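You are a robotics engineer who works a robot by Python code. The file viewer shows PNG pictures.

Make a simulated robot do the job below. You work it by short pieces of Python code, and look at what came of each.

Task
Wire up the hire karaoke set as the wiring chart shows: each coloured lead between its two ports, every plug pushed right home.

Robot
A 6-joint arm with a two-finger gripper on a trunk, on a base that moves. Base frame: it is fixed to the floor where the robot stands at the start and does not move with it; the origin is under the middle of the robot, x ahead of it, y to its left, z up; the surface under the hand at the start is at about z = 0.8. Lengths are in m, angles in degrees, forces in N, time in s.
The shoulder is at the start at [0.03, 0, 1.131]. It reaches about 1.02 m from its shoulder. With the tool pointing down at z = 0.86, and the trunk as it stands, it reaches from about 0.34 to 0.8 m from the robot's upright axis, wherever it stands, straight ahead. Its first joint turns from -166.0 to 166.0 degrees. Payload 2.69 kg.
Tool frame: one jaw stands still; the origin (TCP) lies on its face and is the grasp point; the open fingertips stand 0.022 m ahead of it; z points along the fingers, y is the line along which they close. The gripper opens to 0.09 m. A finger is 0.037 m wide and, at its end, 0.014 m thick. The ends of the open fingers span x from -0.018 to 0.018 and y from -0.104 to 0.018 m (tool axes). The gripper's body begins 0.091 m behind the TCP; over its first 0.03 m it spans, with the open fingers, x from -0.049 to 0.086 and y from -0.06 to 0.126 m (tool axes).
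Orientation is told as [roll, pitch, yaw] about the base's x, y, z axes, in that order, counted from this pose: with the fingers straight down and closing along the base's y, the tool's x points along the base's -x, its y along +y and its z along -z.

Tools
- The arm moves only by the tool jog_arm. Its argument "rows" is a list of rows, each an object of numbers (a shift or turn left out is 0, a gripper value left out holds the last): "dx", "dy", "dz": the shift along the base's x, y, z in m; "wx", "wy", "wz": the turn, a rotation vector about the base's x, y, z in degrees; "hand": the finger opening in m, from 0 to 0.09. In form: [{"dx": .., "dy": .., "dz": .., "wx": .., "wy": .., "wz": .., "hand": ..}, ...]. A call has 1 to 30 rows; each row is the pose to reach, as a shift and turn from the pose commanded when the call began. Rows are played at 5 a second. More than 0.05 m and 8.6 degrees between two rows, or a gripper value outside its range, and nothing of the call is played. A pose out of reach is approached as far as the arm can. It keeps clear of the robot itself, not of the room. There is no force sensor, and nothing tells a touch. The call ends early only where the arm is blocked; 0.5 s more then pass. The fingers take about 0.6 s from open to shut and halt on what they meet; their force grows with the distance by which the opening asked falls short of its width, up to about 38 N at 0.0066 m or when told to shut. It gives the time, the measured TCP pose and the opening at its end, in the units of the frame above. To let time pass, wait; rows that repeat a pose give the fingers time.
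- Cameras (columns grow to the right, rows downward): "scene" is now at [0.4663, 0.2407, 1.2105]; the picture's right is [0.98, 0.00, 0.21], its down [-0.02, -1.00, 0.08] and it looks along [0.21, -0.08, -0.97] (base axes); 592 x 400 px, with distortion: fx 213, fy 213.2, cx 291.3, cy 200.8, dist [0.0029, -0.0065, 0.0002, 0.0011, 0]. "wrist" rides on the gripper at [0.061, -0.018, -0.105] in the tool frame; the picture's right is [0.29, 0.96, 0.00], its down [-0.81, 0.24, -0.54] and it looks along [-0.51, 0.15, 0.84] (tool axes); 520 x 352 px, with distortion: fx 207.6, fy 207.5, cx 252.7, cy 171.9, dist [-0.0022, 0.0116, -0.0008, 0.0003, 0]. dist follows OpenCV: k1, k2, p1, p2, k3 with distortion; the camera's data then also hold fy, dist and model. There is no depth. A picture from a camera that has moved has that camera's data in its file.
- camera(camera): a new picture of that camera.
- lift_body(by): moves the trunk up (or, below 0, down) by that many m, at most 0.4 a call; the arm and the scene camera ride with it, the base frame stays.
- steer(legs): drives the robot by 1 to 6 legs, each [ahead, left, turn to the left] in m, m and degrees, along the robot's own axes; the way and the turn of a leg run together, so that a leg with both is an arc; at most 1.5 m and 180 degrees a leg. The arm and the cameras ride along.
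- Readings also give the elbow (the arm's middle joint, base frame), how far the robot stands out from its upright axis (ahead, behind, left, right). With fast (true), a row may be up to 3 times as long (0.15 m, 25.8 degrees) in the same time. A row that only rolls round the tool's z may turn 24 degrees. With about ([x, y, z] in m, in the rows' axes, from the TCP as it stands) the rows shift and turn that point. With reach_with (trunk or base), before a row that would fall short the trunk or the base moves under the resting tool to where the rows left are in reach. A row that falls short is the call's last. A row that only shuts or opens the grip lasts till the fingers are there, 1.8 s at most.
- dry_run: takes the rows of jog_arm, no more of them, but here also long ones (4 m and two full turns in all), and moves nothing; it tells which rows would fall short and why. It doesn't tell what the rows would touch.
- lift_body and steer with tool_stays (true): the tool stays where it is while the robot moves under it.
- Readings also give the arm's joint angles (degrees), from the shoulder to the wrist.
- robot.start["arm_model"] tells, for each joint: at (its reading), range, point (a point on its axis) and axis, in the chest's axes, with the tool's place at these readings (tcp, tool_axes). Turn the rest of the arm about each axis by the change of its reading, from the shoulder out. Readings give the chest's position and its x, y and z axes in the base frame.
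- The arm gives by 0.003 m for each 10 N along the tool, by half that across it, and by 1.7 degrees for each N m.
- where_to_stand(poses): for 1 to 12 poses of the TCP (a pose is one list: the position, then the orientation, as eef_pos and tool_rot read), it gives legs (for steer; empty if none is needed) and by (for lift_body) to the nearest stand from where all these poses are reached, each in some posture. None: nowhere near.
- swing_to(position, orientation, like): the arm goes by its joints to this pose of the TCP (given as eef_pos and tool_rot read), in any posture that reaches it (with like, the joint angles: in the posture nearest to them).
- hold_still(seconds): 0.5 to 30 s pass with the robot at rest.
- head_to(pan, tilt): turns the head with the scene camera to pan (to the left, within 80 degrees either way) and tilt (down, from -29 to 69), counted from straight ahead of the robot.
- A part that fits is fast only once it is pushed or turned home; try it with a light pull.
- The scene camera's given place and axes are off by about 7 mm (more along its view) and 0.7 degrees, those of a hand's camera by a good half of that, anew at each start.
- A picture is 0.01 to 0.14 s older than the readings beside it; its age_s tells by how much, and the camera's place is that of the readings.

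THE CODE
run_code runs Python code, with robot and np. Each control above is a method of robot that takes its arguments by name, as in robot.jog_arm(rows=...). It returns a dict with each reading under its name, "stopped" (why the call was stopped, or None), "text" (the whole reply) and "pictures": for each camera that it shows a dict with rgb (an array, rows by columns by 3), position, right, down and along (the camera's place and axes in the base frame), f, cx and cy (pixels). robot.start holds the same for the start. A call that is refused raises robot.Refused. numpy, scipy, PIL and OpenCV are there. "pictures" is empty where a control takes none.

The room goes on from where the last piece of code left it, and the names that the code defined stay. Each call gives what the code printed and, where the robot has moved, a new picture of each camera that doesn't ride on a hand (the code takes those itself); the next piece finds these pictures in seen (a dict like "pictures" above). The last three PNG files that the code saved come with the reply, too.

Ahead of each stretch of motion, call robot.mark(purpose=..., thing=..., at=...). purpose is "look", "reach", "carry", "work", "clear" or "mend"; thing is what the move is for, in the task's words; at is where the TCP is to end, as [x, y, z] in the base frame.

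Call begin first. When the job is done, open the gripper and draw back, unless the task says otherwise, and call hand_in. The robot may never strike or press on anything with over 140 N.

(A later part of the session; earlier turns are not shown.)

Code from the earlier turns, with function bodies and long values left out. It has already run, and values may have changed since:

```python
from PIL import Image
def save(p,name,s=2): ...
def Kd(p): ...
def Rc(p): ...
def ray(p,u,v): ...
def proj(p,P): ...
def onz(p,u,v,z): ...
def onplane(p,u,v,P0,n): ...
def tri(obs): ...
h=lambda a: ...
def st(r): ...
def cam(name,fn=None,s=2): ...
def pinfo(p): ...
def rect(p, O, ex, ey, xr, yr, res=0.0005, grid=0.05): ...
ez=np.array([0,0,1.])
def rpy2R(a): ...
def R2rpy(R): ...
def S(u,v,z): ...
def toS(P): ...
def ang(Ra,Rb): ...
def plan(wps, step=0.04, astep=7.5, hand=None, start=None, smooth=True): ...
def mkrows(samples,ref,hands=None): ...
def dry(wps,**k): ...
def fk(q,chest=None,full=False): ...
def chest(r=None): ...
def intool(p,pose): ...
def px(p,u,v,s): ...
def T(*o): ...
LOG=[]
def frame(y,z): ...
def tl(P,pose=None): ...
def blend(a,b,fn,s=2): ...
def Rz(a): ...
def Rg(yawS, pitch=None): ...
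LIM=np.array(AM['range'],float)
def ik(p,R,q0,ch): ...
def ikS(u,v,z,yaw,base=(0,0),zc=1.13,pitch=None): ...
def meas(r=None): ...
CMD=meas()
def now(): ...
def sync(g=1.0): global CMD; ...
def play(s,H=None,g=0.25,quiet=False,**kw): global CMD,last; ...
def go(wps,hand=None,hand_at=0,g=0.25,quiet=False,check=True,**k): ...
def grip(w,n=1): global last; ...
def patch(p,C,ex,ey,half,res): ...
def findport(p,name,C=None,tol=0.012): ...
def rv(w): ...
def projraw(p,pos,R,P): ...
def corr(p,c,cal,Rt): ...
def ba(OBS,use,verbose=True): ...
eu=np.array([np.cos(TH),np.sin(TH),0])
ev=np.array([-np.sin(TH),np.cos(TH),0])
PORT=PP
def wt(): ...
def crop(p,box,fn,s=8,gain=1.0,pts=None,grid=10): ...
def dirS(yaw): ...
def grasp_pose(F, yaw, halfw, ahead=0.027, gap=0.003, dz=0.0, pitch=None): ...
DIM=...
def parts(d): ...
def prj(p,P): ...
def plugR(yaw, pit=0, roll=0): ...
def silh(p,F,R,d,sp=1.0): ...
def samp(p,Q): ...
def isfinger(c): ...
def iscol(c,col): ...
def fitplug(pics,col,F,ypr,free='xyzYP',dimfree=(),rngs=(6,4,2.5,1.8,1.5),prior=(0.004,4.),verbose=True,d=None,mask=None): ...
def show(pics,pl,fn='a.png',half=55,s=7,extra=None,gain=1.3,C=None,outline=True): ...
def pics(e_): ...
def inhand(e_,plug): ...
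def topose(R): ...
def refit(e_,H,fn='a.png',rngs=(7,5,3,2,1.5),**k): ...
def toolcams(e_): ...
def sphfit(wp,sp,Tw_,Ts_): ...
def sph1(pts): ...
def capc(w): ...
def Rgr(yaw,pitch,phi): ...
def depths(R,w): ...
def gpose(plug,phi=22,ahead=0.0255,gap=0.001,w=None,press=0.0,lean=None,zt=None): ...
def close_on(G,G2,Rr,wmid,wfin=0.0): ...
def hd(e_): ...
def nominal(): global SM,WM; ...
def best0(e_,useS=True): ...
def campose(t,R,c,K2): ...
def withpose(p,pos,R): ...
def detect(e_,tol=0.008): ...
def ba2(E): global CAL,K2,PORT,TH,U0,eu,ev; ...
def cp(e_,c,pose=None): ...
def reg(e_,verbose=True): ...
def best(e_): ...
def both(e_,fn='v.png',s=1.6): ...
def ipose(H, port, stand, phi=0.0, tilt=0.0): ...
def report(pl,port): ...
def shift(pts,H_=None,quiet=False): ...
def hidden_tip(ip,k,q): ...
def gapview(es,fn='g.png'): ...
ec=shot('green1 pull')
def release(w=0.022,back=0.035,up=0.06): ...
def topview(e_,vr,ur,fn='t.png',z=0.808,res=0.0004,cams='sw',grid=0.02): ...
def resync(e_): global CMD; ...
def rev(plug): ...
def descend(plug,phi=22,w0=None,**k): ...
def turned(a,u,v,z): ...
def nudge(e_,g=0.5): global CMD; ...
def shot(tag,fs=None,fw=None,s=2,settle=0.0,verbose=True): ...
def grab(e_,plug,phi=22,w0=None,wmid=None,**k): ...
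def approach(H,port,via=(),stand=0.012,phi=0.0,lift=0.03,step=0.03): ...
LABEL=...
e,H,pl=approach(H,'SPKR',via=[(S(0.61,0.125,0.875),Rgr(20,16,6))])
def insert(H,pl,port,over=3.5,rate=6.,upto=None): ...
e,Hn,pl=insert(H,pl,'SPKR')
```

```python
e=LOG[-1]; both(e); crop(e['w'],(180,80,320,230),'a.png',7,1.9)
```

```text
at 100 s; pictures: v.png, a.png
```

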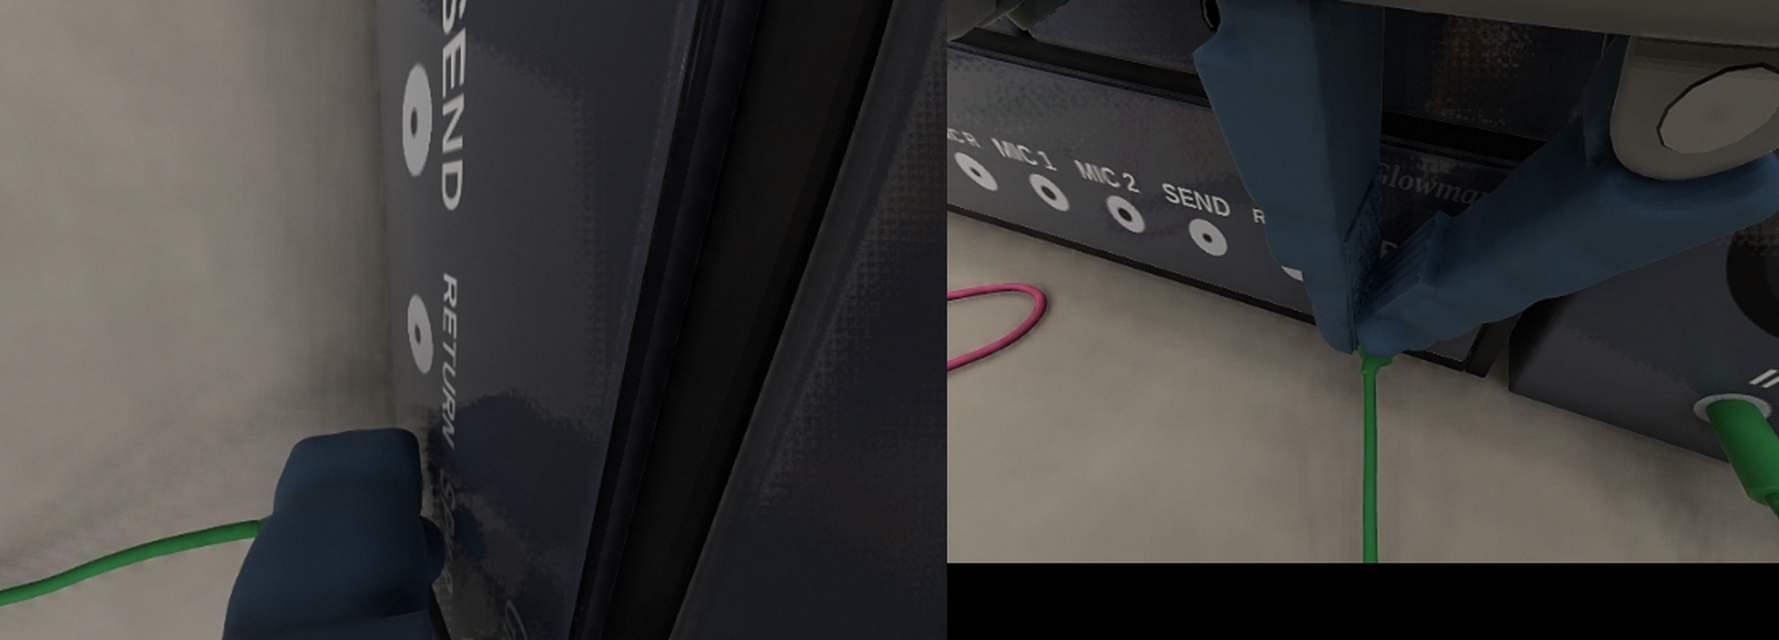

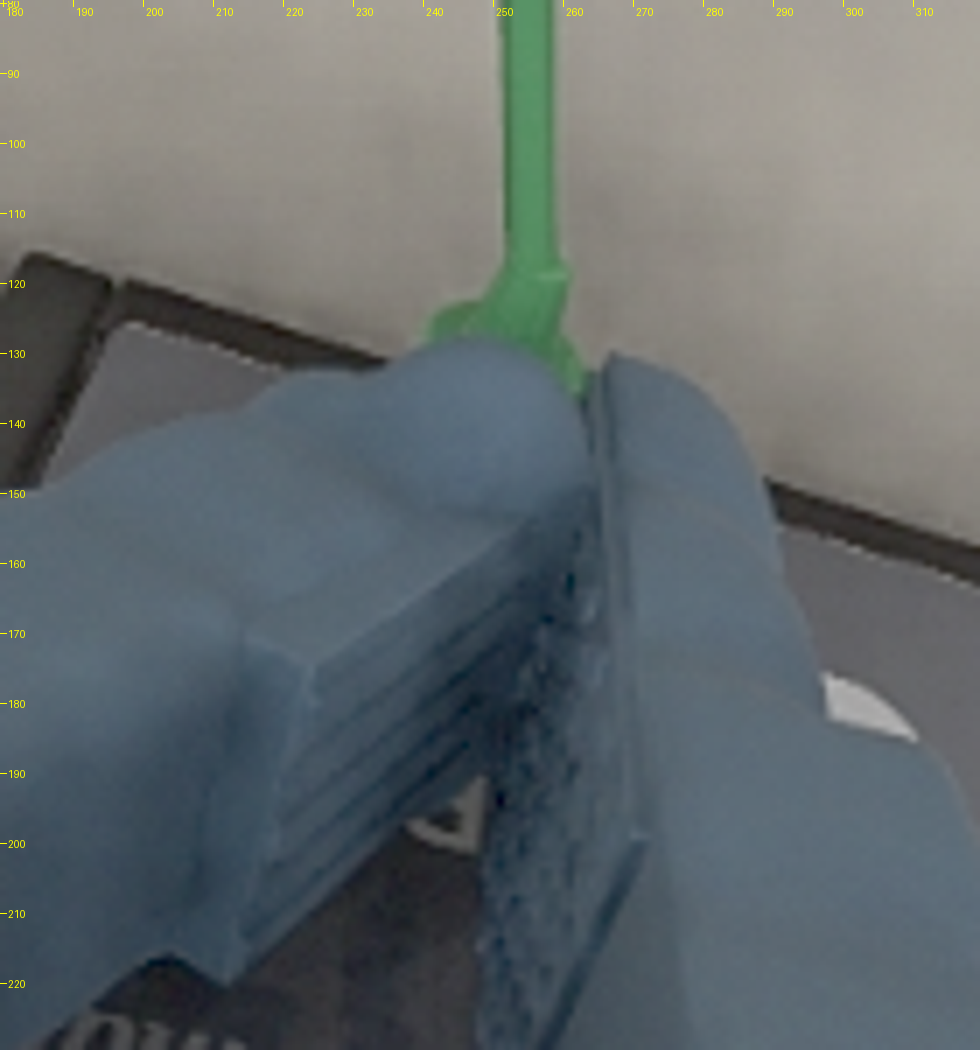

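```python
robot.mark(purpose='mend',thing='green plug in AMP SPK R',at=(CMD[0]+S(-0.005,0,-0.012)).tolist())
shift([(0,0,0),(-2,1,0),(-6,1.5,0)],[0.021]*3)
e=shot('green2 open'); both(e)
def seatfit(e_,col,port,gap0=0.003,fn='a.png',free='x',rngs=(8,6,4,2.5,1.5)):
    pl_=fitplug(pics(e_),col,PORT[port]-eu*gap0,[0,0,0],free=free,rngs=rngs,mask=hidden_tip,prior=(0.01,2.)); report(pl_,port)
    if fn: show(pics(e_),pl_,fn)
    return pl_
pl=seatfit(e,'green','SPKR')
```

```text
t 101.1 uvz [0.716  0.1142 0.864 ] err mm [-0.5 -0.4 -0.9] aerr 0.35 w 0.0209 q [-17.3, 40.9, 0.0, 82.8, -3.9, 40.9, 11.2] zc 0.9897
  reg {'s': ['RET', 'SEND'], 'w': ['SEND', 'MIC2', 'MIC1', 'MUSR']} rms 0.21 d [ 0.4  0.1 -0.6] vs cmd [-0.5 -0.3 -1.2]
green F [0.74   0.1072 0.8482] ypr [0. 0. 0.] tip [0.77   0.1072 0.8482] {} n [(22, 0), (88, 0)] med 0.19
  tip-port [25.8 -0.   0. ]  face-port [-4.2 -0.   0. ] ypr [0. 0. 0.]
at 101 s; pictures: scene, v.png, a.png
```

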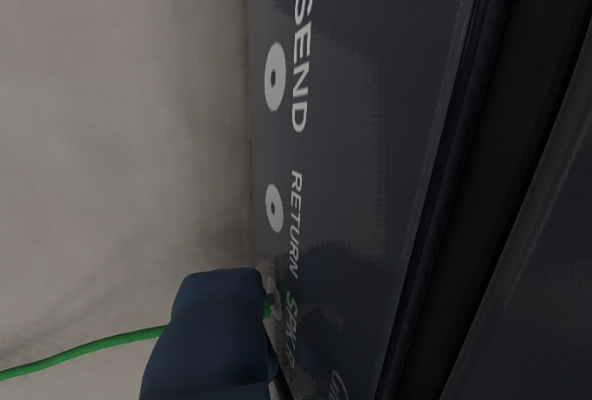

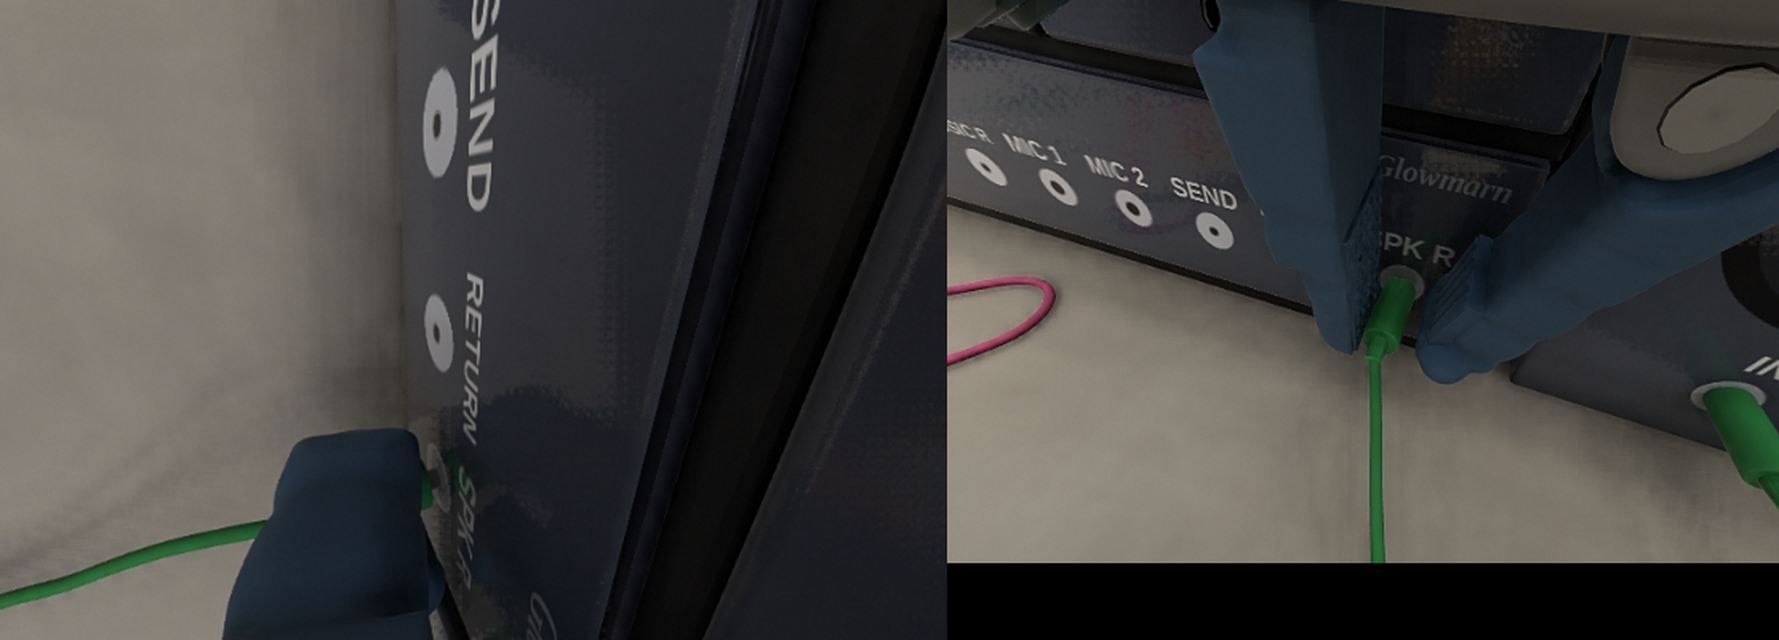

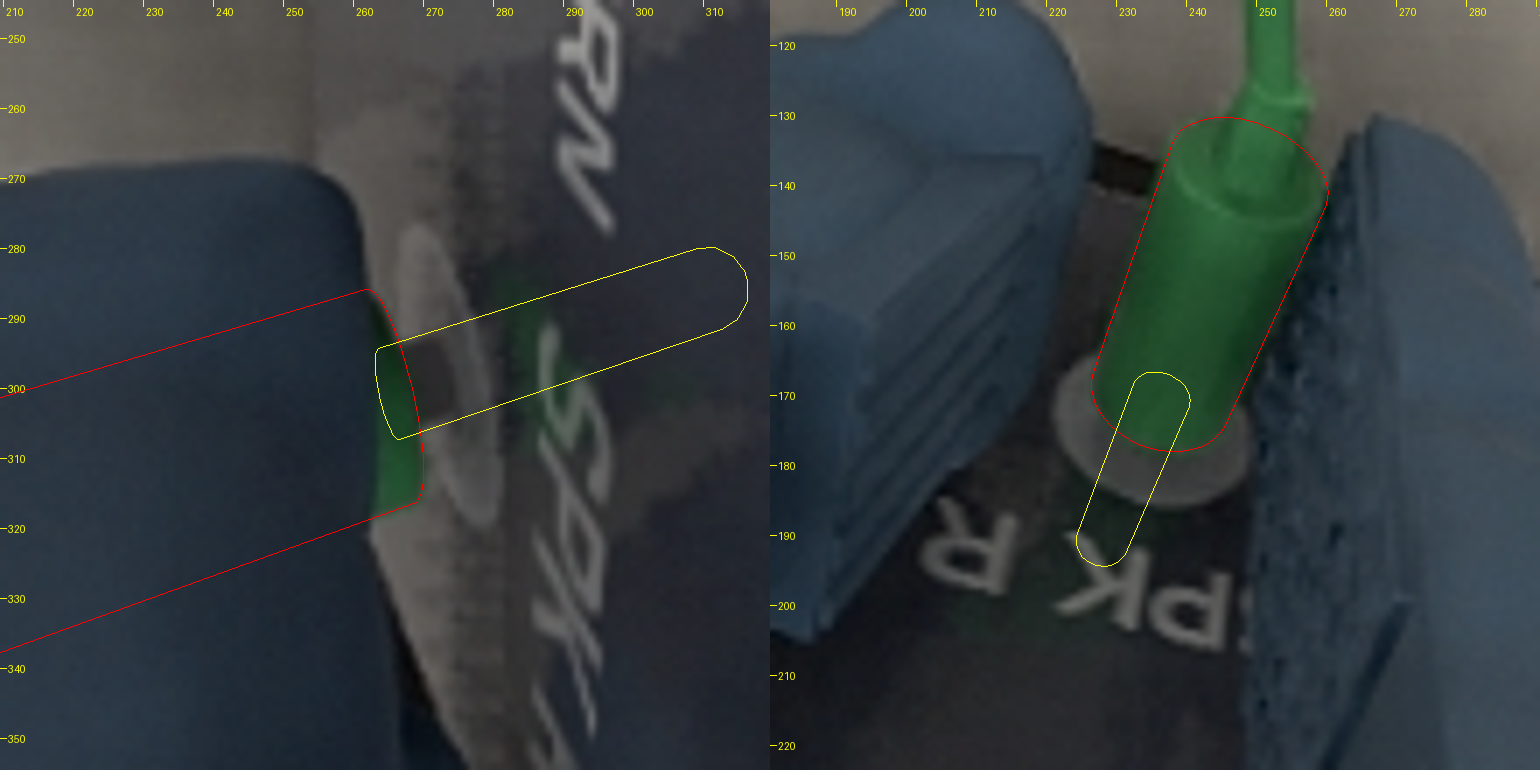

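```python
def regrip(e_,pl_,port,ahead=0.028,depth=0.002):
    t,R=best(e_); r=pl_['d']['r']; F=pl_['F']
    P=F-eu*ahead+ez*depth; P+=ev*((F-P)@R[:,1]+r-0.0007)/(ev@R[:,1])
    d=(toS(P)-toS(t))*1000; print('regrip shift',d.round(1))
    shift([d*0.5+[0,0.7,0],d+[0,0.4,0],d,d],[None,None,None,0.0])
    e2_=shot(pl_['col']+' regrip'); Hn=inhand(e2_,pl_); Hn,p2=refit(e2_,Hn,rngs=(3,2,1.5),mask=hidden_tip,prior=(0.003,1.)); report(p2,port); return e2_,Hn,p2
e,H,pl=regrip(e,pl,'SPKR')
```

```text
regrip shift [ -4.   -1.4 -13.5]
t 102.6 uvz [0.7118 0.1103 0.8503] err mm [-0.7 -2.9 -1.1] aerr 0.57 w 0.0134 q [-17.2, 41.5, 0.0, 84.1, -4.1, 39.2, 11.7] zc 0.9896
  reg {'s': ['RET', 'SEND'], 'w': ['SEND', 'MIC2', 'MIC1', 'MUSR']} rms 0.26 d [0.  0.5 0.1] vs cmd [-0.8 -0.5 -1.2]
green F [0.74   0.1074 0.8486] ypr [ 1.2 -0.3  0. ] tip [0.77   0.108  0.8484] {} n [(64, 0), (74, 0)] med 0.19
  in tool F [-26.7  -6.2   9. ] lean 15.6 side -0.5
  tip-port [25.7  0.8  0.2]  face-port [-4.3  0.2  0.4] ypr [ 1.2 -0.3  0. ]
at 103 s; pictures: scene, a.png
```

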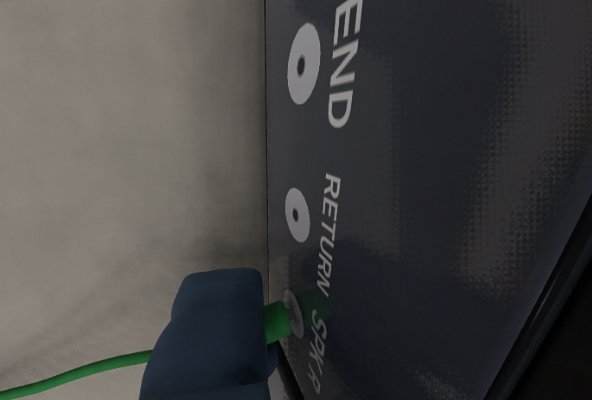

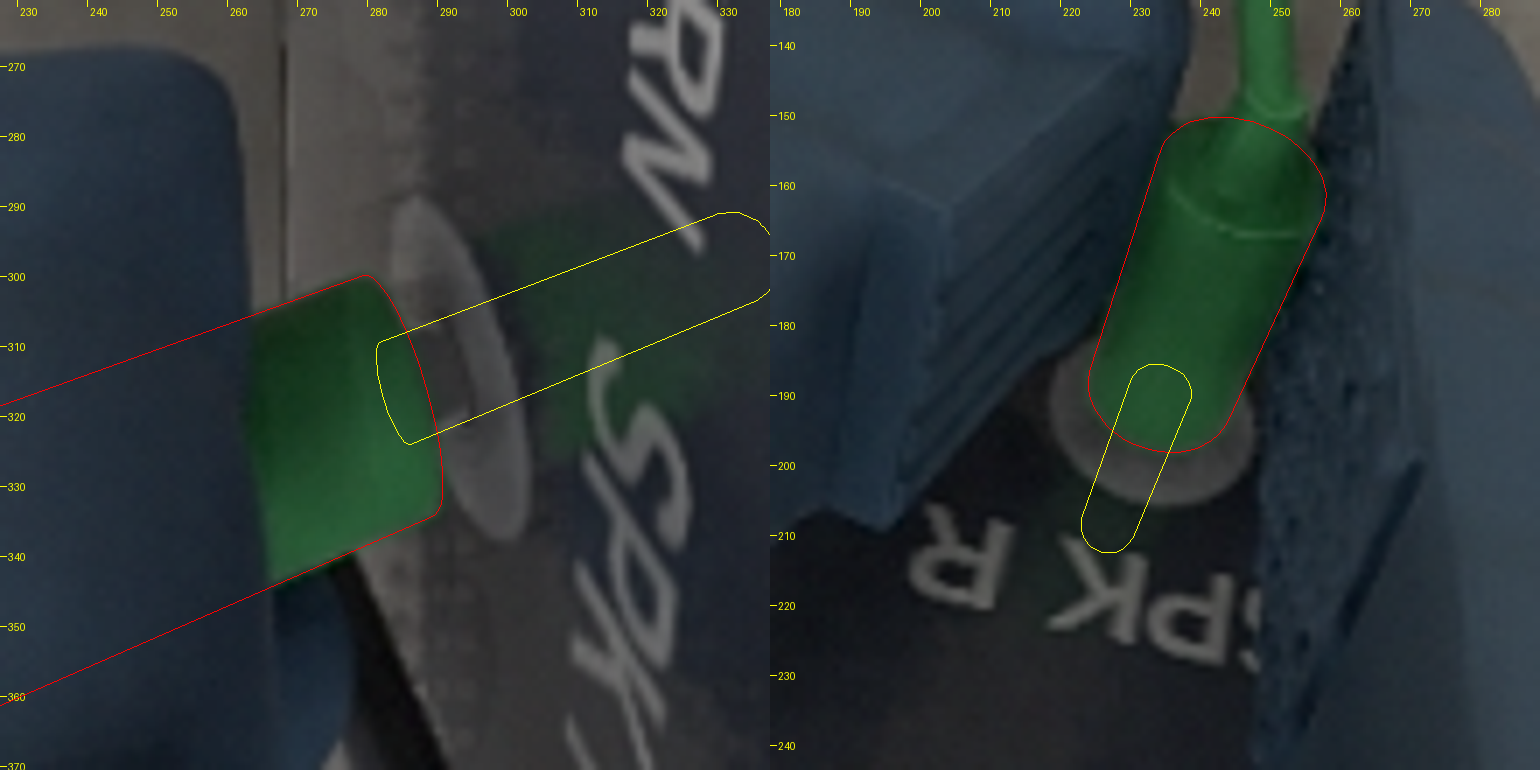

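```python
def seat(H,pl_,port,over=4.0,pull=0.8):
    gap=(toS(PORT[port])-toS(pl_['F']))[0]*1000; tot=gap-0.3+over; n=max(2,int(np.ceil(tot/3)))
    robot.mark(purpose='work',thing=H['col']+' plug into '+LABEL[port],at=(CMD[0]+eu*gap/1000).tolist())
    shift([(tot*(i+1)/n,0,0) for i in range(n)])
    ea=shot(H['col']+' pushed'); _,pa=refit(ea,H,None,rngs=(3,2,1.5),mask=hidden_tip,prior=(0.003,1.),verbose=False); report(pa,port)
    shift([(-over*0.6,0,0),(-over-pull,0,0)])
    eb=shot(H['col']+' eased'); Hn,pb=refit(eb,H,None,rngs=(3,2,1.5),mask=hidden_tip,prior=(0.003,1.),verbose=False); report(pb,port)
    c=prj(cp(ea,'s'),pa['F'])[0]; c2=prj(cp(eb,'w'),pb['F'])[0]
    ims=[crop(x['s'],(c[0]-35,c[1]-35,c[0]+35,c[1]+35),None,8,1.8) for x in (ea,eb)]+[crop(eb['w'],(c2[0]-35,c2[1]-45,c2[0]+35,c2[1]+25),None,8,1.8)]
    I=Image.new('RGB',(sum(i.width for i in ims),ims[0].height)); x=0
    for i in ims: I.paste(i,(x,0)); x+=i.width
    I.save('g.png'); return eb,Hn,pb
e,H,pl=seat(H,pl,'SPKR')
```

```text
t 103.6 uvz [0.7162 0.1132 0.8505] err mm [-4.3  0.  -0.9] aerr 0.93 w 0.013 q [-17.1, 42.4, 0.0, 82.4, -4.0, 40.6, 11.7] zc 0.9897
  reg {'s': ['RET', 'SEND'], 'w': ['SEND', 'MIC2', 'MIC1']} rms 0.24 d [-0.6  0.1 -0.4] vs cmd [-5.5 -0.2 -0.7]
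  in tool F [-26.6  -6.    8.9] lean 15.7 side -0.1
  tip-port [28.9  1.2  0.3]  face-port [-1.1  0.5  0.8] ypr [ 1.3 -0.8  0. ]
t 104.2 uvz [0.7162 0.113  0.8502] err mm [ 0.5 -0.2 -1.2] aerr 0.57 w 0.013 q [-17.1, 42.0, 0.0, 83.1, -4.0, 39.8, 11.4] zc 0.9911
  reg {'s': ['RET', 'SEND'], 'w': ['SEND', 'MIC2', 'MIC1']} rms 0.25 d [0.2 0.  0.2] vs cmd [-0.1 -0.4 -1. ]
  in tool F [-26.6  -5.9   8.9] lean 15.1 side -0.1
  tip-port [29.5  1.2  0.7]  face-port [-0.5  0.4  0.7] ypr [1.6 0.  0. ]
at 104 s; pictures: scene, g.png
```

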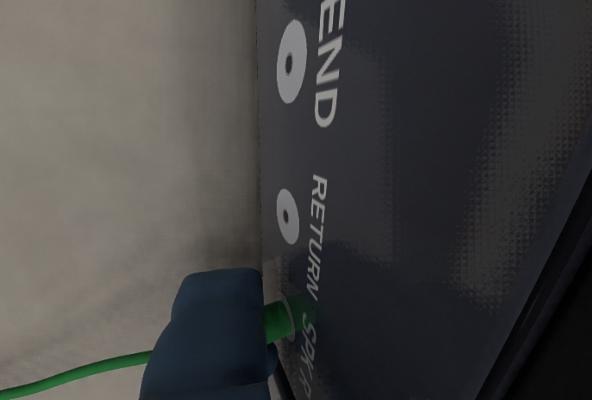

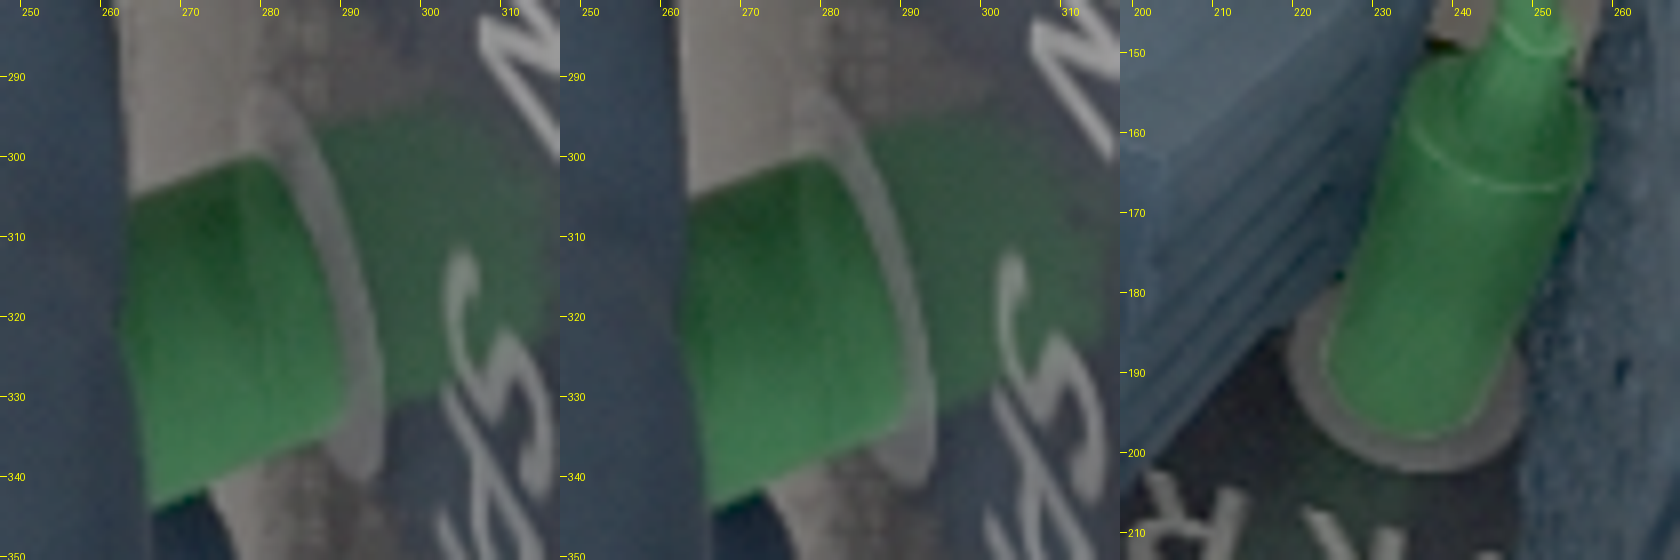

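```python
for x in LOG: x.pop('obs',None)
nominal(); ba2(LOG)
for x in LOG: reg(x,False)
def ringpts(port,r=0.011): 
    a=np.linspace(0,2*np.pi,50); return PORT[port]+r*np.cos(a)[:,None]*ev+r*np.sin(a)[:,None]*ez
def gapcheck(e_,col,port,fn='a.png'):
    pl_=fitplug(pics(e_),col,PORT[port]-eu*0.0005,[0,0,0],free='xyz',rngs=(3,2,1.5),mask=hidden_tip,prior=(0.003,1.),verbose=False); report(pl_,port)
    show(pics(e_),pl_,fn,half=28,s=14,gain=1.8,extra=[(ringpts(port),'cyan')]); return pl_
gapcheck(e,'green','SPKR'); gapcheck(ec,'green','RIN','b.png');
```

```text
chart on         w 2 0.06 [-1.   0.2  0.7 -0.1  0.9  0.5]
   chart closed     w 3 0.04 [ 0.6 -0.7  0.5 -0.5  0.4 -0.1]
   chart lift       w 4 0.05 [ 0.5 -0.2  0.4 -1.  -0.7  0.1]
   chart over       w 3 0.07 [-0.3  0.1  1.3  0.9 -0.3  0.4]
   chart down       w 4 0.12 [-0.6  0.3 -0.   0.1 -0.   0.8]
   chart left       w 8 0.09 [-0.1 -0.3 -1.2 -1.6  0.4  0.3]
   ports R          s 7 0.07 w 13 0.07 [-0.3 -0.   0.2  0.5  0.1 -0.7]
   green1 hover     s 7 0.05 w 1 0.07 [ 1.3 -0.  -0.   0.3 -0.5  0.2]
   green1 at        s 5 0.16 w 2 0.13 [ 0.2 -0.2 -1.7 -0.8  0.3 -0.3]
   green1 lifted    s 7 0.06 w 1 0.01 [-0.  -0.5 -0.3  0.4  0.1  0.3]
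   green1 at2       s 1 0.04 w 2 0.04 [-0.6 -0.5 -0.5 -0.1  0.1  0. ]
   green1 closed    s 1 0.08 w 2 0.09 [-1.5 -0.1 -0.  -0.9 -0.1 -0.2]
   green1 lifted    s 12 0.04 w 3 0.08 [ 0.3 -0.2  2.1  1.2 -0.6  0.5]
   green1 high      s 4 0.04 [ 0.3  0.4  0.5  0.5 -0.2  0.1]
   green1 pre       s 1 0.02 w 5 0.04 [-0.3 -1.   1.2 -0.1 -0.1 -0.5]
   green1 mouth     w 5 0.07 [-0.7 -0.5 -0.7  0.4  0.2 -1. ]
   green1 in28      w 3 0.02 [-1.1 -0.1 -0.1  0.2  0.   0.3]
   green1 in34      w 3 0.02 [-0.4 -0.2 -0.4 -0.2 -0.   0.3]
   green1 in35.5    w 3 0.04 [ 0.3  0.8 -0.4 -0.7 -0.1 -0.2]
   green1 pull      w 3 0.03 [-0.1  0.7 -0.4 -0.3 -0.  -0.3]
   green1 left      s 6 0.09 w 11 0.14 [ 0.9 -0.1  0.9 -0.7 -2.2 -0.2]
   green2 hover     s 4 0.04 w 6 0.09 [ 1.   0.1 -0.2  0.7  0.1  0.1]
   green2 at        s 2 0.02 w 5 0.09 [ 0.   0.1 -0.2 -2.1 -0.2  0.8]
   green2 closed    s 2 0.03 w 5 0.12 [ 0.8 -0.3  0.3  0.5  0.   1. ]
   green2 closed    s 2 0.03 w 5 0.11 [ 0.9 -0.1  0.5  1.2  0.   0.5]
   green2 turned    w 1 0.01 [ 0.1 -0.1  0.7 -0.  -0.2 -0. ]
   green2 hover     s 7 0.07 w 4 0.19 [ 0.5  0.4 -1.2  0.7  0.3  0.3]
   green closed     s 1 0.08 w 4 0.07 [-0.4  0.7  0.   1.7  0.2 -0.2]
   green pre SPKR   s 3 0.05 w 5 0.11 [ 1.2  0.6 -0.6 -0.8 -0.1 -0.1]
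   green in SPKR    s 2 0.05 w 4 0.04 [-0.5  0.4 -0.2 -0.1  0.  -0.3]
   green2 open      s 2 0.04 w 4 0.07 [ 0.3 -0.1 -0.5  0.  -0.   0.4]
   green regrip     s 2 0.03 w 4 0.04 [-0.3  0.4  0.2  0.1  0.   0.4]
   green pushed     s 2 0.07 w 3 0.09 [-1.1 -0.2 -0.6  0.   0.1 -1. ]
   green eased      s 2 0.05 w 3 0.07 [ 0.1 -0.2  0.3 -0.4  0.  -1.7]
wrist [ 0.6 -0.3  0.2] [-0.39 -0.44 -0.28] sd [0.3 0.3 0.5]
scene [-0.2 -3.7  3.1] [-0.22 -0.07  0.05] sd [0.3 0.3 0.5]
world [-1.3  1.4  3. ] [-0.01 -0.03 -0.14] sd [0.2 0.2 0.2]
oldscene [0.2 2.4 4.4] [-0.26 -0.08  0.12] sd [0.5 0.5 0.6]
TH 6.5976258582510585 U0 0.744138177544255 [0.7442 0.1076 0.8481] [0.7442 0.5974 0.8364]
  tip-port [29.5 -0.4  0.5]  face-port [-0.5 -0.4  0.5] ypr [0. 0. 0.]
  tip-port [30.2  0.6  0.2]  face-port [0.2 0.6 0.2] ypr [0. 0. 0.]
at 104 s; pictures: a.png, b.png
```

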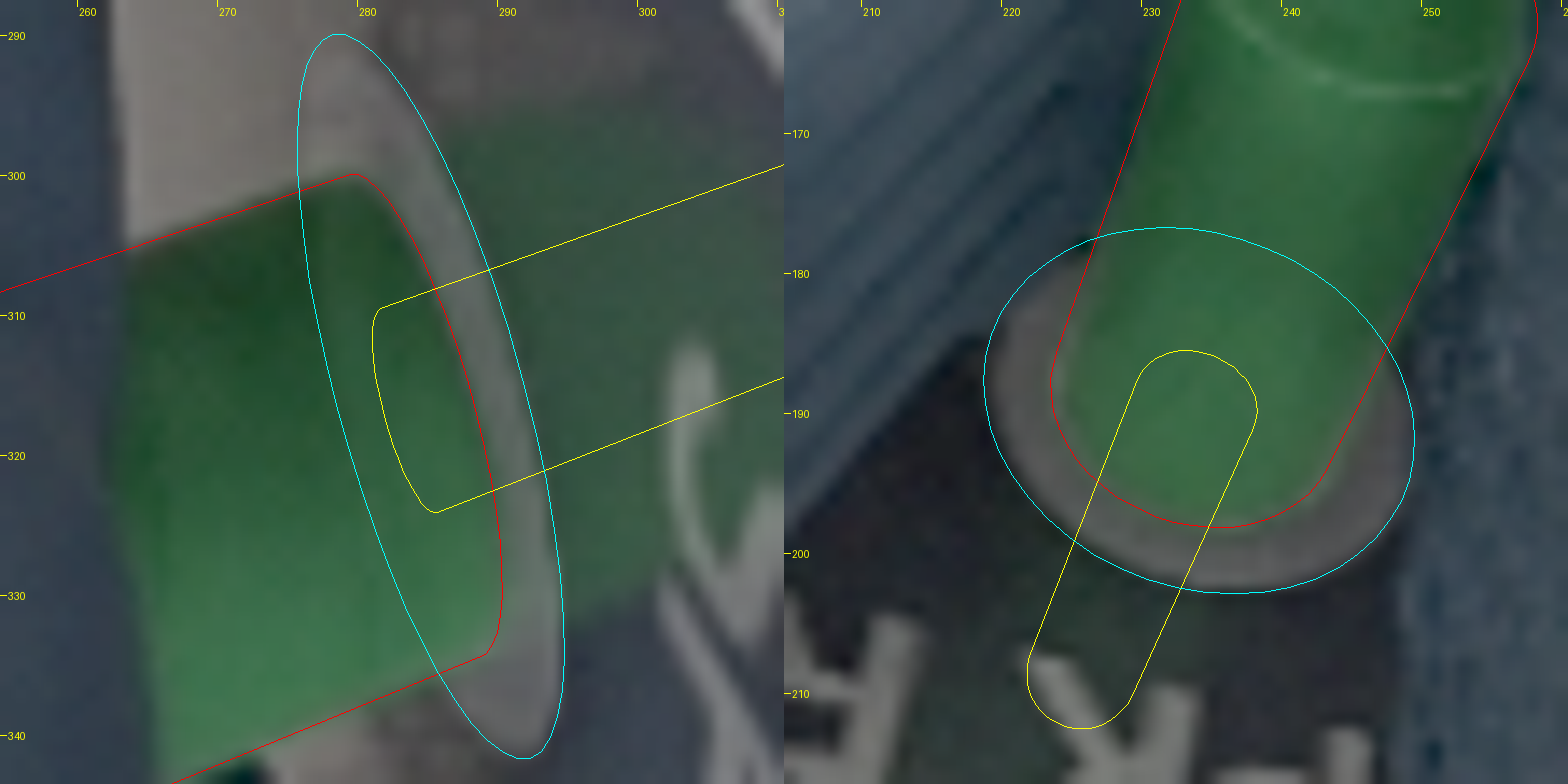

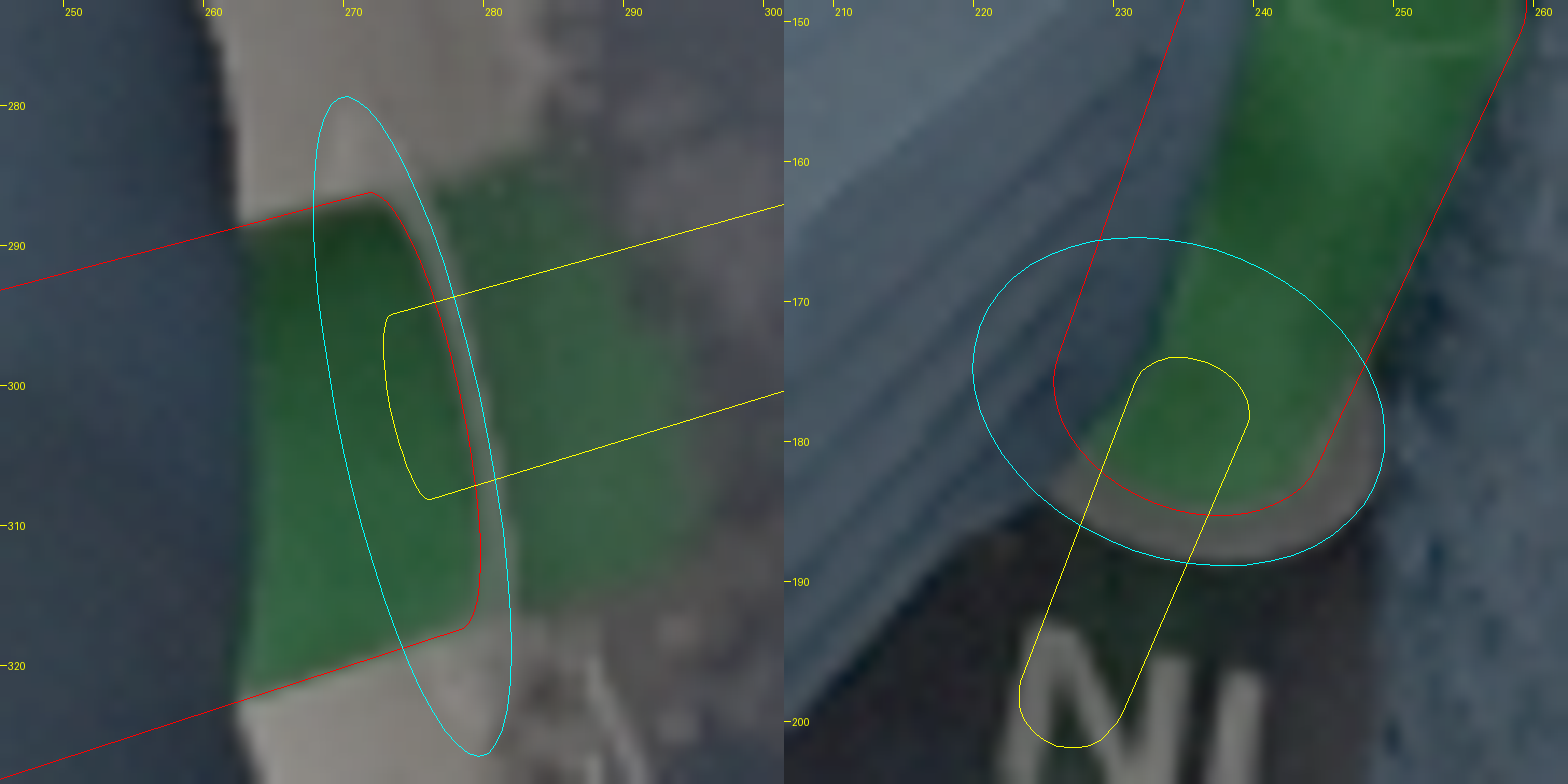

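```python
shift([(3,0,0),(6.5,0,0),(6.5,0,0)])
ea=shot('green pushed2',settle=0.3); gapcheck(ea,'green','SPKR','a.png')
shift([(-3,0,0),(-6.8,0,0)])
e=shot('green eased2'); pl=gapcheck(e,'green','SPKR','b.png')
```

```text
t 104.9 uvz [0.7164 0.1133 0.8505] err mm [-5.8 -0.2 -0.9] aerr 0.86 w 0.013 q [-17.0, 42.5, 0.0, 82.2, -3.9, 40.7, 11.4] zc 0.9903
  reg {'s': ['RET', 'SEND'], 'w': ['SEND', 'MIC2', 'MIC1']} rms 0.05 d [-0.4 -0.2 -0.1] vs cmd [-6.5 -0.7 -0.6]
  tip-port [29.7 -0.5  0.5]  face-port [-0.3 -0.5  0.5] ypr [0. 0. 0.]
t 105.6 uvz [0.7164 0.1133 0.8502] err mm [ 1.  -0.2 -1.2] aerr 0.62 w 0.013 q [-17.1, 42.0, 0.0, 83.0, -4.1, 39.9, 11.7] zc 0.99
  reg {'s': ['RET', 'SEND'], 'w': ['SEND', 'MIC2', 'MIC1']} rms 0.04 d [-0.2 -0.4  0.2] vs cmd [ 0.3 -0.7 -0.9]
  tip-port [29.7 -0.5  0.3]  face-port [-0.3 -0.5  0.3] ypr [0. 0. 0.]
at 106 s; pictures: scene, a.png, b.png
```

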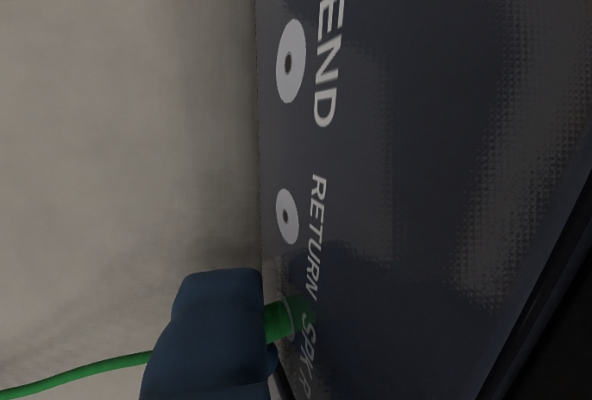

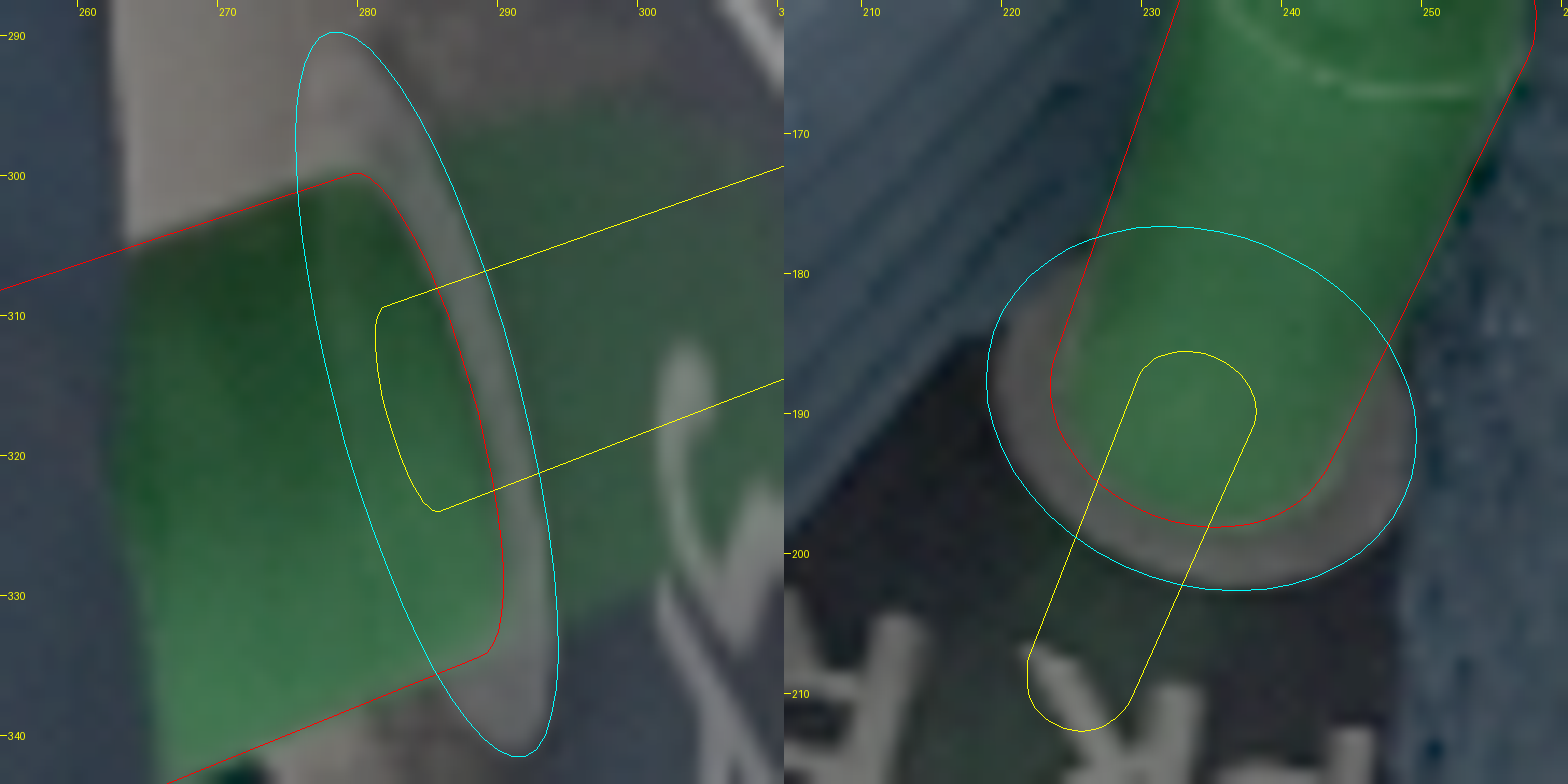

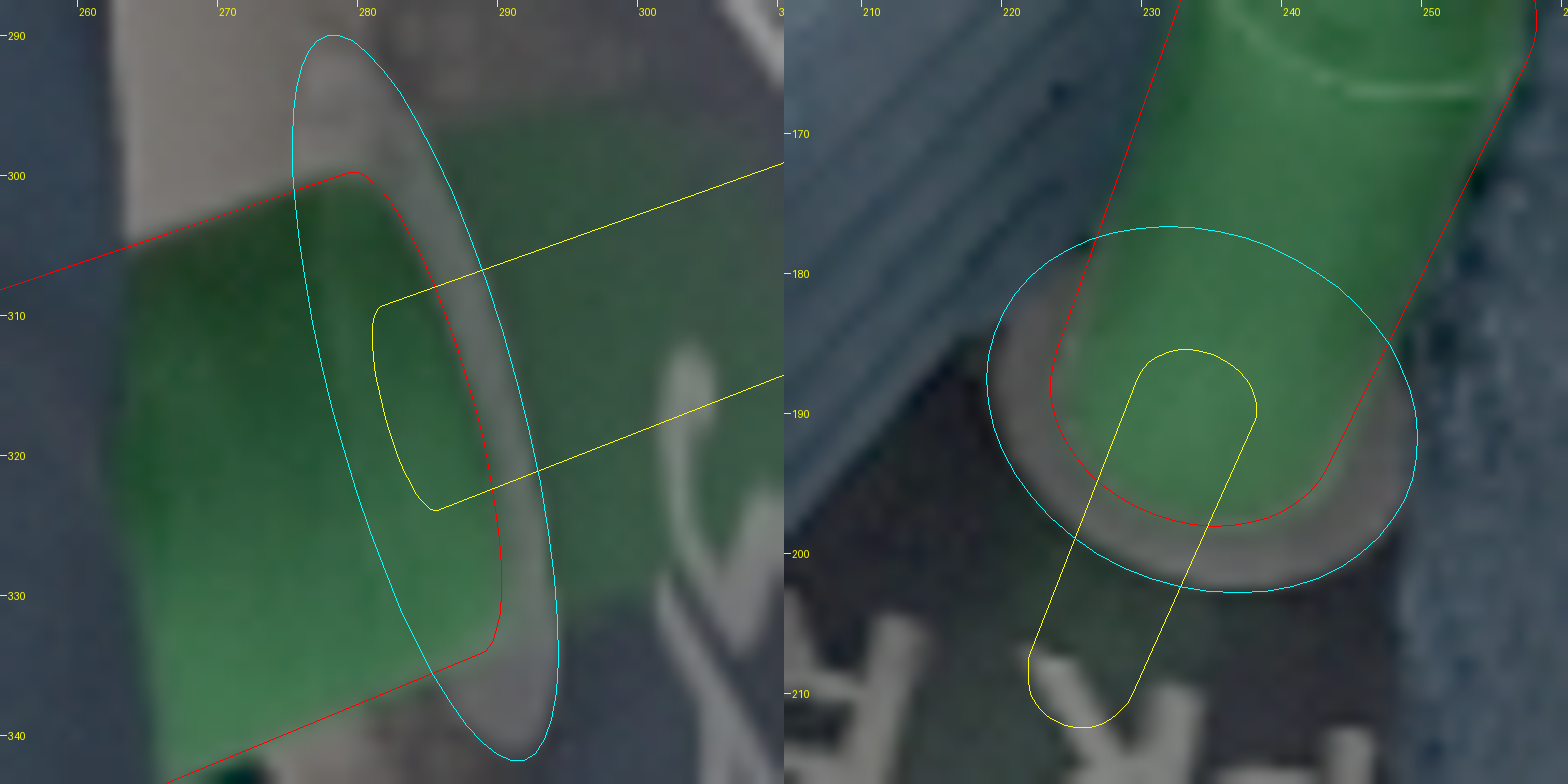

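```python
eL=[x for x in LOG if x['tag']=='green1 lifted'][1]; eA=[x for x in LOG if x['tag']=='green1 at2'][0]; eR=[x for x in LOG if x['tag']=='ports R'][0]
pw_=fitplug([cp(eL,'s'),cp(eL,'w'),cp(eA,'w')],'white',S(0.655,0.762,0.807),[80,0,0],dimfree=('L','r','T','t'),rngs=(8,6,4,2.5,1.8,1.5),prior=(0.008,4))
show([cp(eL,'s'),cp(eL,'w'),cp(eA,'w')],pw_,'a.png',half=30,s=9)
po=fitplug([cp(eR,'w'),cp(eR,'s')],'orange',S(0.725,-0.205,0.807),[95,0,0],dimfree=('L','r','T','t'),rngs=(8,6,4,2.5,1.8,1.5),prior=(0.008,4))
show([cp(eR,'w'),cp(eR,'s')],po,'b.png',half=30,s=9)
for tag in ['green1 hover','green1 lifted']:
    x=[x for x in LOG if x['tag']==tag][0]; Ts_,Tw_=toolcams(x)
    if tag=='green1 lifted': sphfit([(238,129.6),(242,127.9),(247,127.5),(252,128.4),(256,130.8),(260,135.5)],[(263.5,321.3),(268,323),(273,327),(277,333),(278.6,341),(278,349),(275,357),(269,364.5)],Tw_,Ts_)
x=[x for x in LOG if x['tag']=='green1 at'][0]; Ts_,Tw_=toolcams(x)
sphfit([(186,113.5),(191,109.6),(197,107.9),(203,108.8),(209,112.2),(214,118.5)],[(268,350),(273,354),(277,360),(278,368),(277,376),(273,383),(269.6,387)],Tw_,Ts_)
```

```text
white F [0.656  0.7495 0.8069] ypr [77.4 -1.   0. ] tip [0.6582 0.7592 0.8068] {'L': np.float64(24.27), 'r': np.float64(5.29), 'T': np.float64(10.0), 't': np.float64(1.6)} n [(59, 0), (29, 0), (41, 0)] med 0.13
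orange F [ 0.7262 -0.2062  0.807 ] ypr [97.6 -0.3  0. ] tip [ 0.7245 -0.1934  0.807 ] {'L': np.float64(31.98), 'r': np.float64(5.73), 'T': np.float64(12.96), 't': np.float64(2.14)} n [(43, 11), (25, 3)] med 0.14
[14.4 -8.6 -0.5  8.3] [ 0.1  -0.01 -0.15 -0.07 -0.09  0.01 -0.01 -0.    0.03  0.16  0.06  0.02 -0.03 -0.03]
[ 14.2 -36.6   7.3   8.4] [ 0.18  0.04  0.06 -0.01  0.04  0.38 -0.28 -0.25  0.09 -0.02  0.08 -0.18 -0.11]
at 106 s; pictures: a.png, b.png
```

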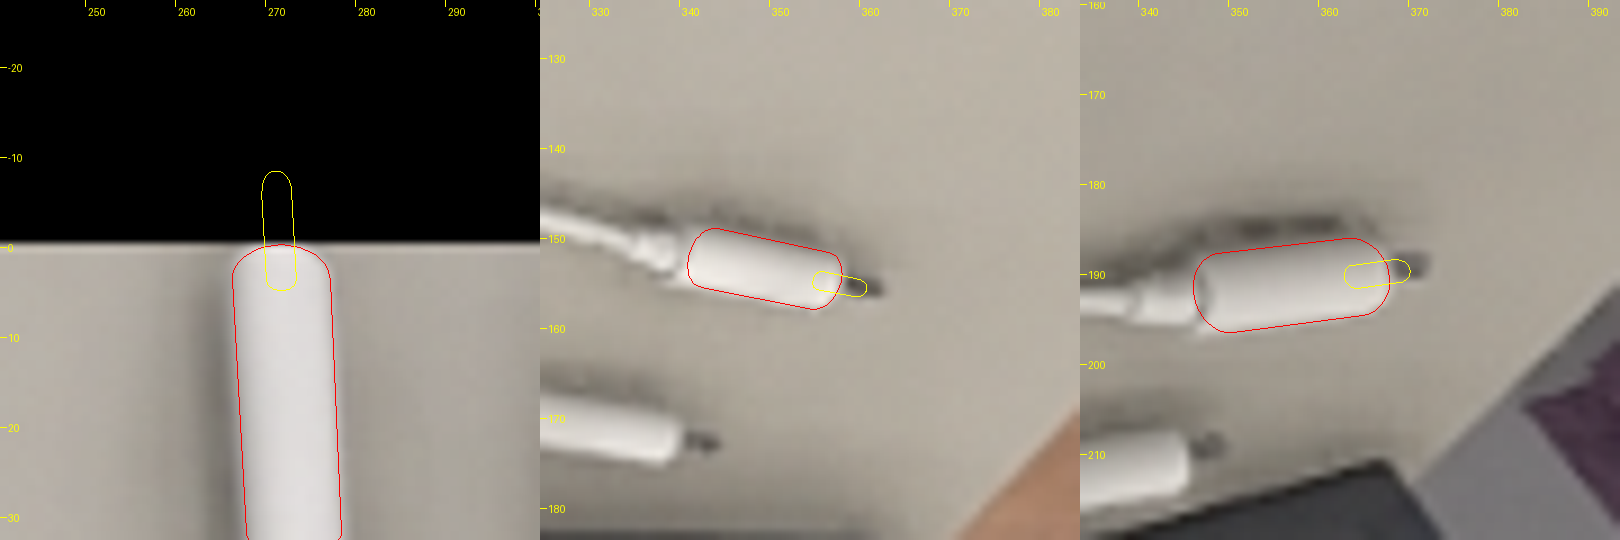

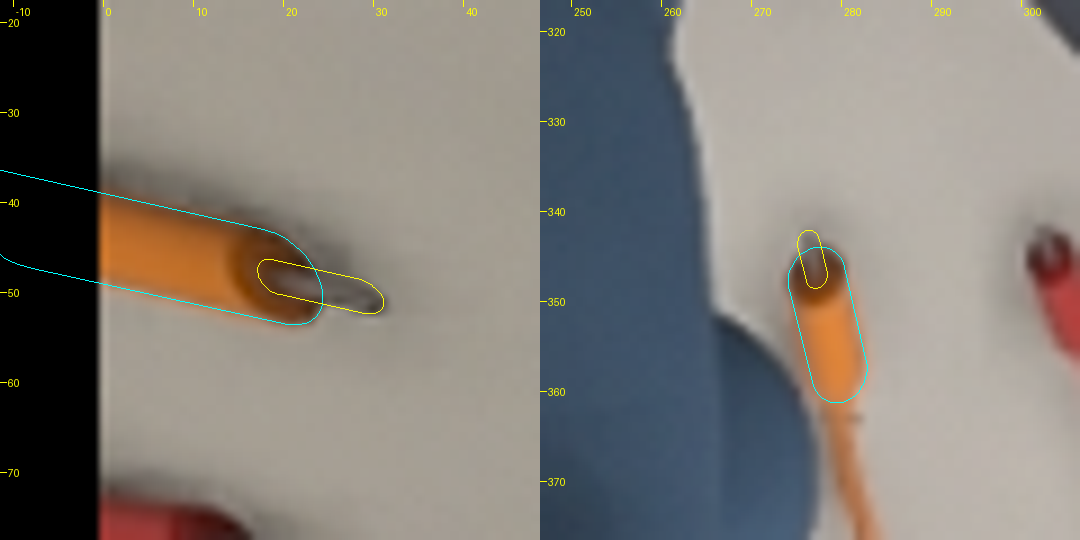

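```python
DIM['rca'].update(L=0.030,r=0.0058,T=0.012,t=0.002)
def capc(w):
    m=w*1000; return (-8.6-1.05*m)/1000,(-0.5+0.36*m-0.0025*m*m)/1000
def depths(R,w):
    D=-R[2]; y,z=capc(w); return max(D@[x,yy,0.0215] for x in(-.017,.017) for yy in (0.0015,.014)), max(D@[x,y,z] for x in(-.0143,.0143))+0.0083
def ikB(P,R,base=(0,0),zc=0.99,q7=None):
    ch=(S(base[0],base[1],zc)+np.array([0.003,0,0]),np.eye(3)); wc=P-R[:,2]*0.238-ch[0]
    j1=-np.degrees(np.arctan2(wc[1],wc[0])); yaw=R2rpy(R)[2]; out=[]
    global LIM
    L0=LIM.copy(); LIM=LIM.copy(); LIM[6]=[-400,400]
    q,er=ik(P,R,[j1,45,0,80,0,55,-yaw-j1],ch); LIM=L0; q[6]=(q[6]+180)%360-180
    return q.round(0),round(er,3)
for nm,u,v,yaw in [('purpleA',0.405,0.46,-127),('purpleB',0.365,0.485,-133),('orange',0.68,-0.235,95),('black far',0.385,-0.09,-80),('black near',0.34,-0.10,-80),('pinkL',0.525,0.49,137),('yellow',0.35,0.33,182)]:
    print(nm)
    for b in (-0.25,0,0.15,0.3): print('   ',b,*ikB(S(u,v,0.823),Rgr(yaw,16,26),(0,b)))
```

```text
purpleA
    -0.25 [ -75.   81.    0.   12.  -22.   87. -164.] 0.433
    0 [ -67.   51.    0.   75.  -23.   76. -159.] 0.0
    0.15 [ -59.   37.    0.  104.  -29.   60. -158.] 0.0
    0.3 [ -46.   27.    0.  124.  -40.   48. -158.] 0.0
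purpleB
    -0.25 [ -77.   80.    0.   12.  -18.   87. -156.] 0.503
    0 [ -70.   53.    0.   72.  -19.   80. -153.] 0.0
    0.15 [ -63.   37.    0.  103.  -24.   64. -152.] 0.0
    0.3 [ -52.   26.    0.  125.  -34.   51. -152.] 0.0
orange
    -0.25 [ -4.  67.   0.  42.  13.  99. -95.] 0.0
    0 [  14.   81.    0.   12.    4.  112. -111.] 0.109
    0.15 [  23.   80.    0.   12.   -1.   99. -122.] 0.376
    0.3 [  31.   80.    0.   12.   -6.   81. -130.] 0.702
black far
    -0.25 [ -47.   17.    0.  143.  -79.   27. -161.] 0.0
    0 [  2.  11.   0. 147. -72.   8. 146.] 0.193
    0.15 [ 31.  16.   0. 145. -35. -13.  82.] 0.0
    0.3 [ 48.  25.   0. 127.  85.  15. -52.] 0.0
black near
    -0.25 [ -52.   15.    0.  147.  -73.   29. -162.] 0.051
    0 [  7.   9.   0. 147. -22.  14.  92.] 0.354
    0.15 [ 38.  14.   0. 147. 118.  12. -78.] 0.06
    0.3 [ 54.  24.   0. 130.  85.  18. -57.] 0.0
pinkL
    -0.25 [-58.  81.   0.  12.  21.  69. -79.] 0.799
    0 [-47.  81.   0.  12.  15. 109. -90.] 0.09
    0.15 [ -38.   59.    0.   59.    9.   91. -104.] 0.0
    0.3 [ -27.   49.    0.   79.    3.   82. -115.] 0.0
yellow
    -0.25 [ -68.   80.    0.   14.    1.  115. -117.] 0.012
    0 [ -55.   41.    0.   96.   -5.   73. -127.] 0.0
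    0.15 [ -44.   31.    0.  116.  -12.   62. -133.] 0.0
    0.3 [ -26.   24.    0.  129.  -23.   53. -140.] 0.0
at 106 s; pictures: none, as the robot has not moved
```

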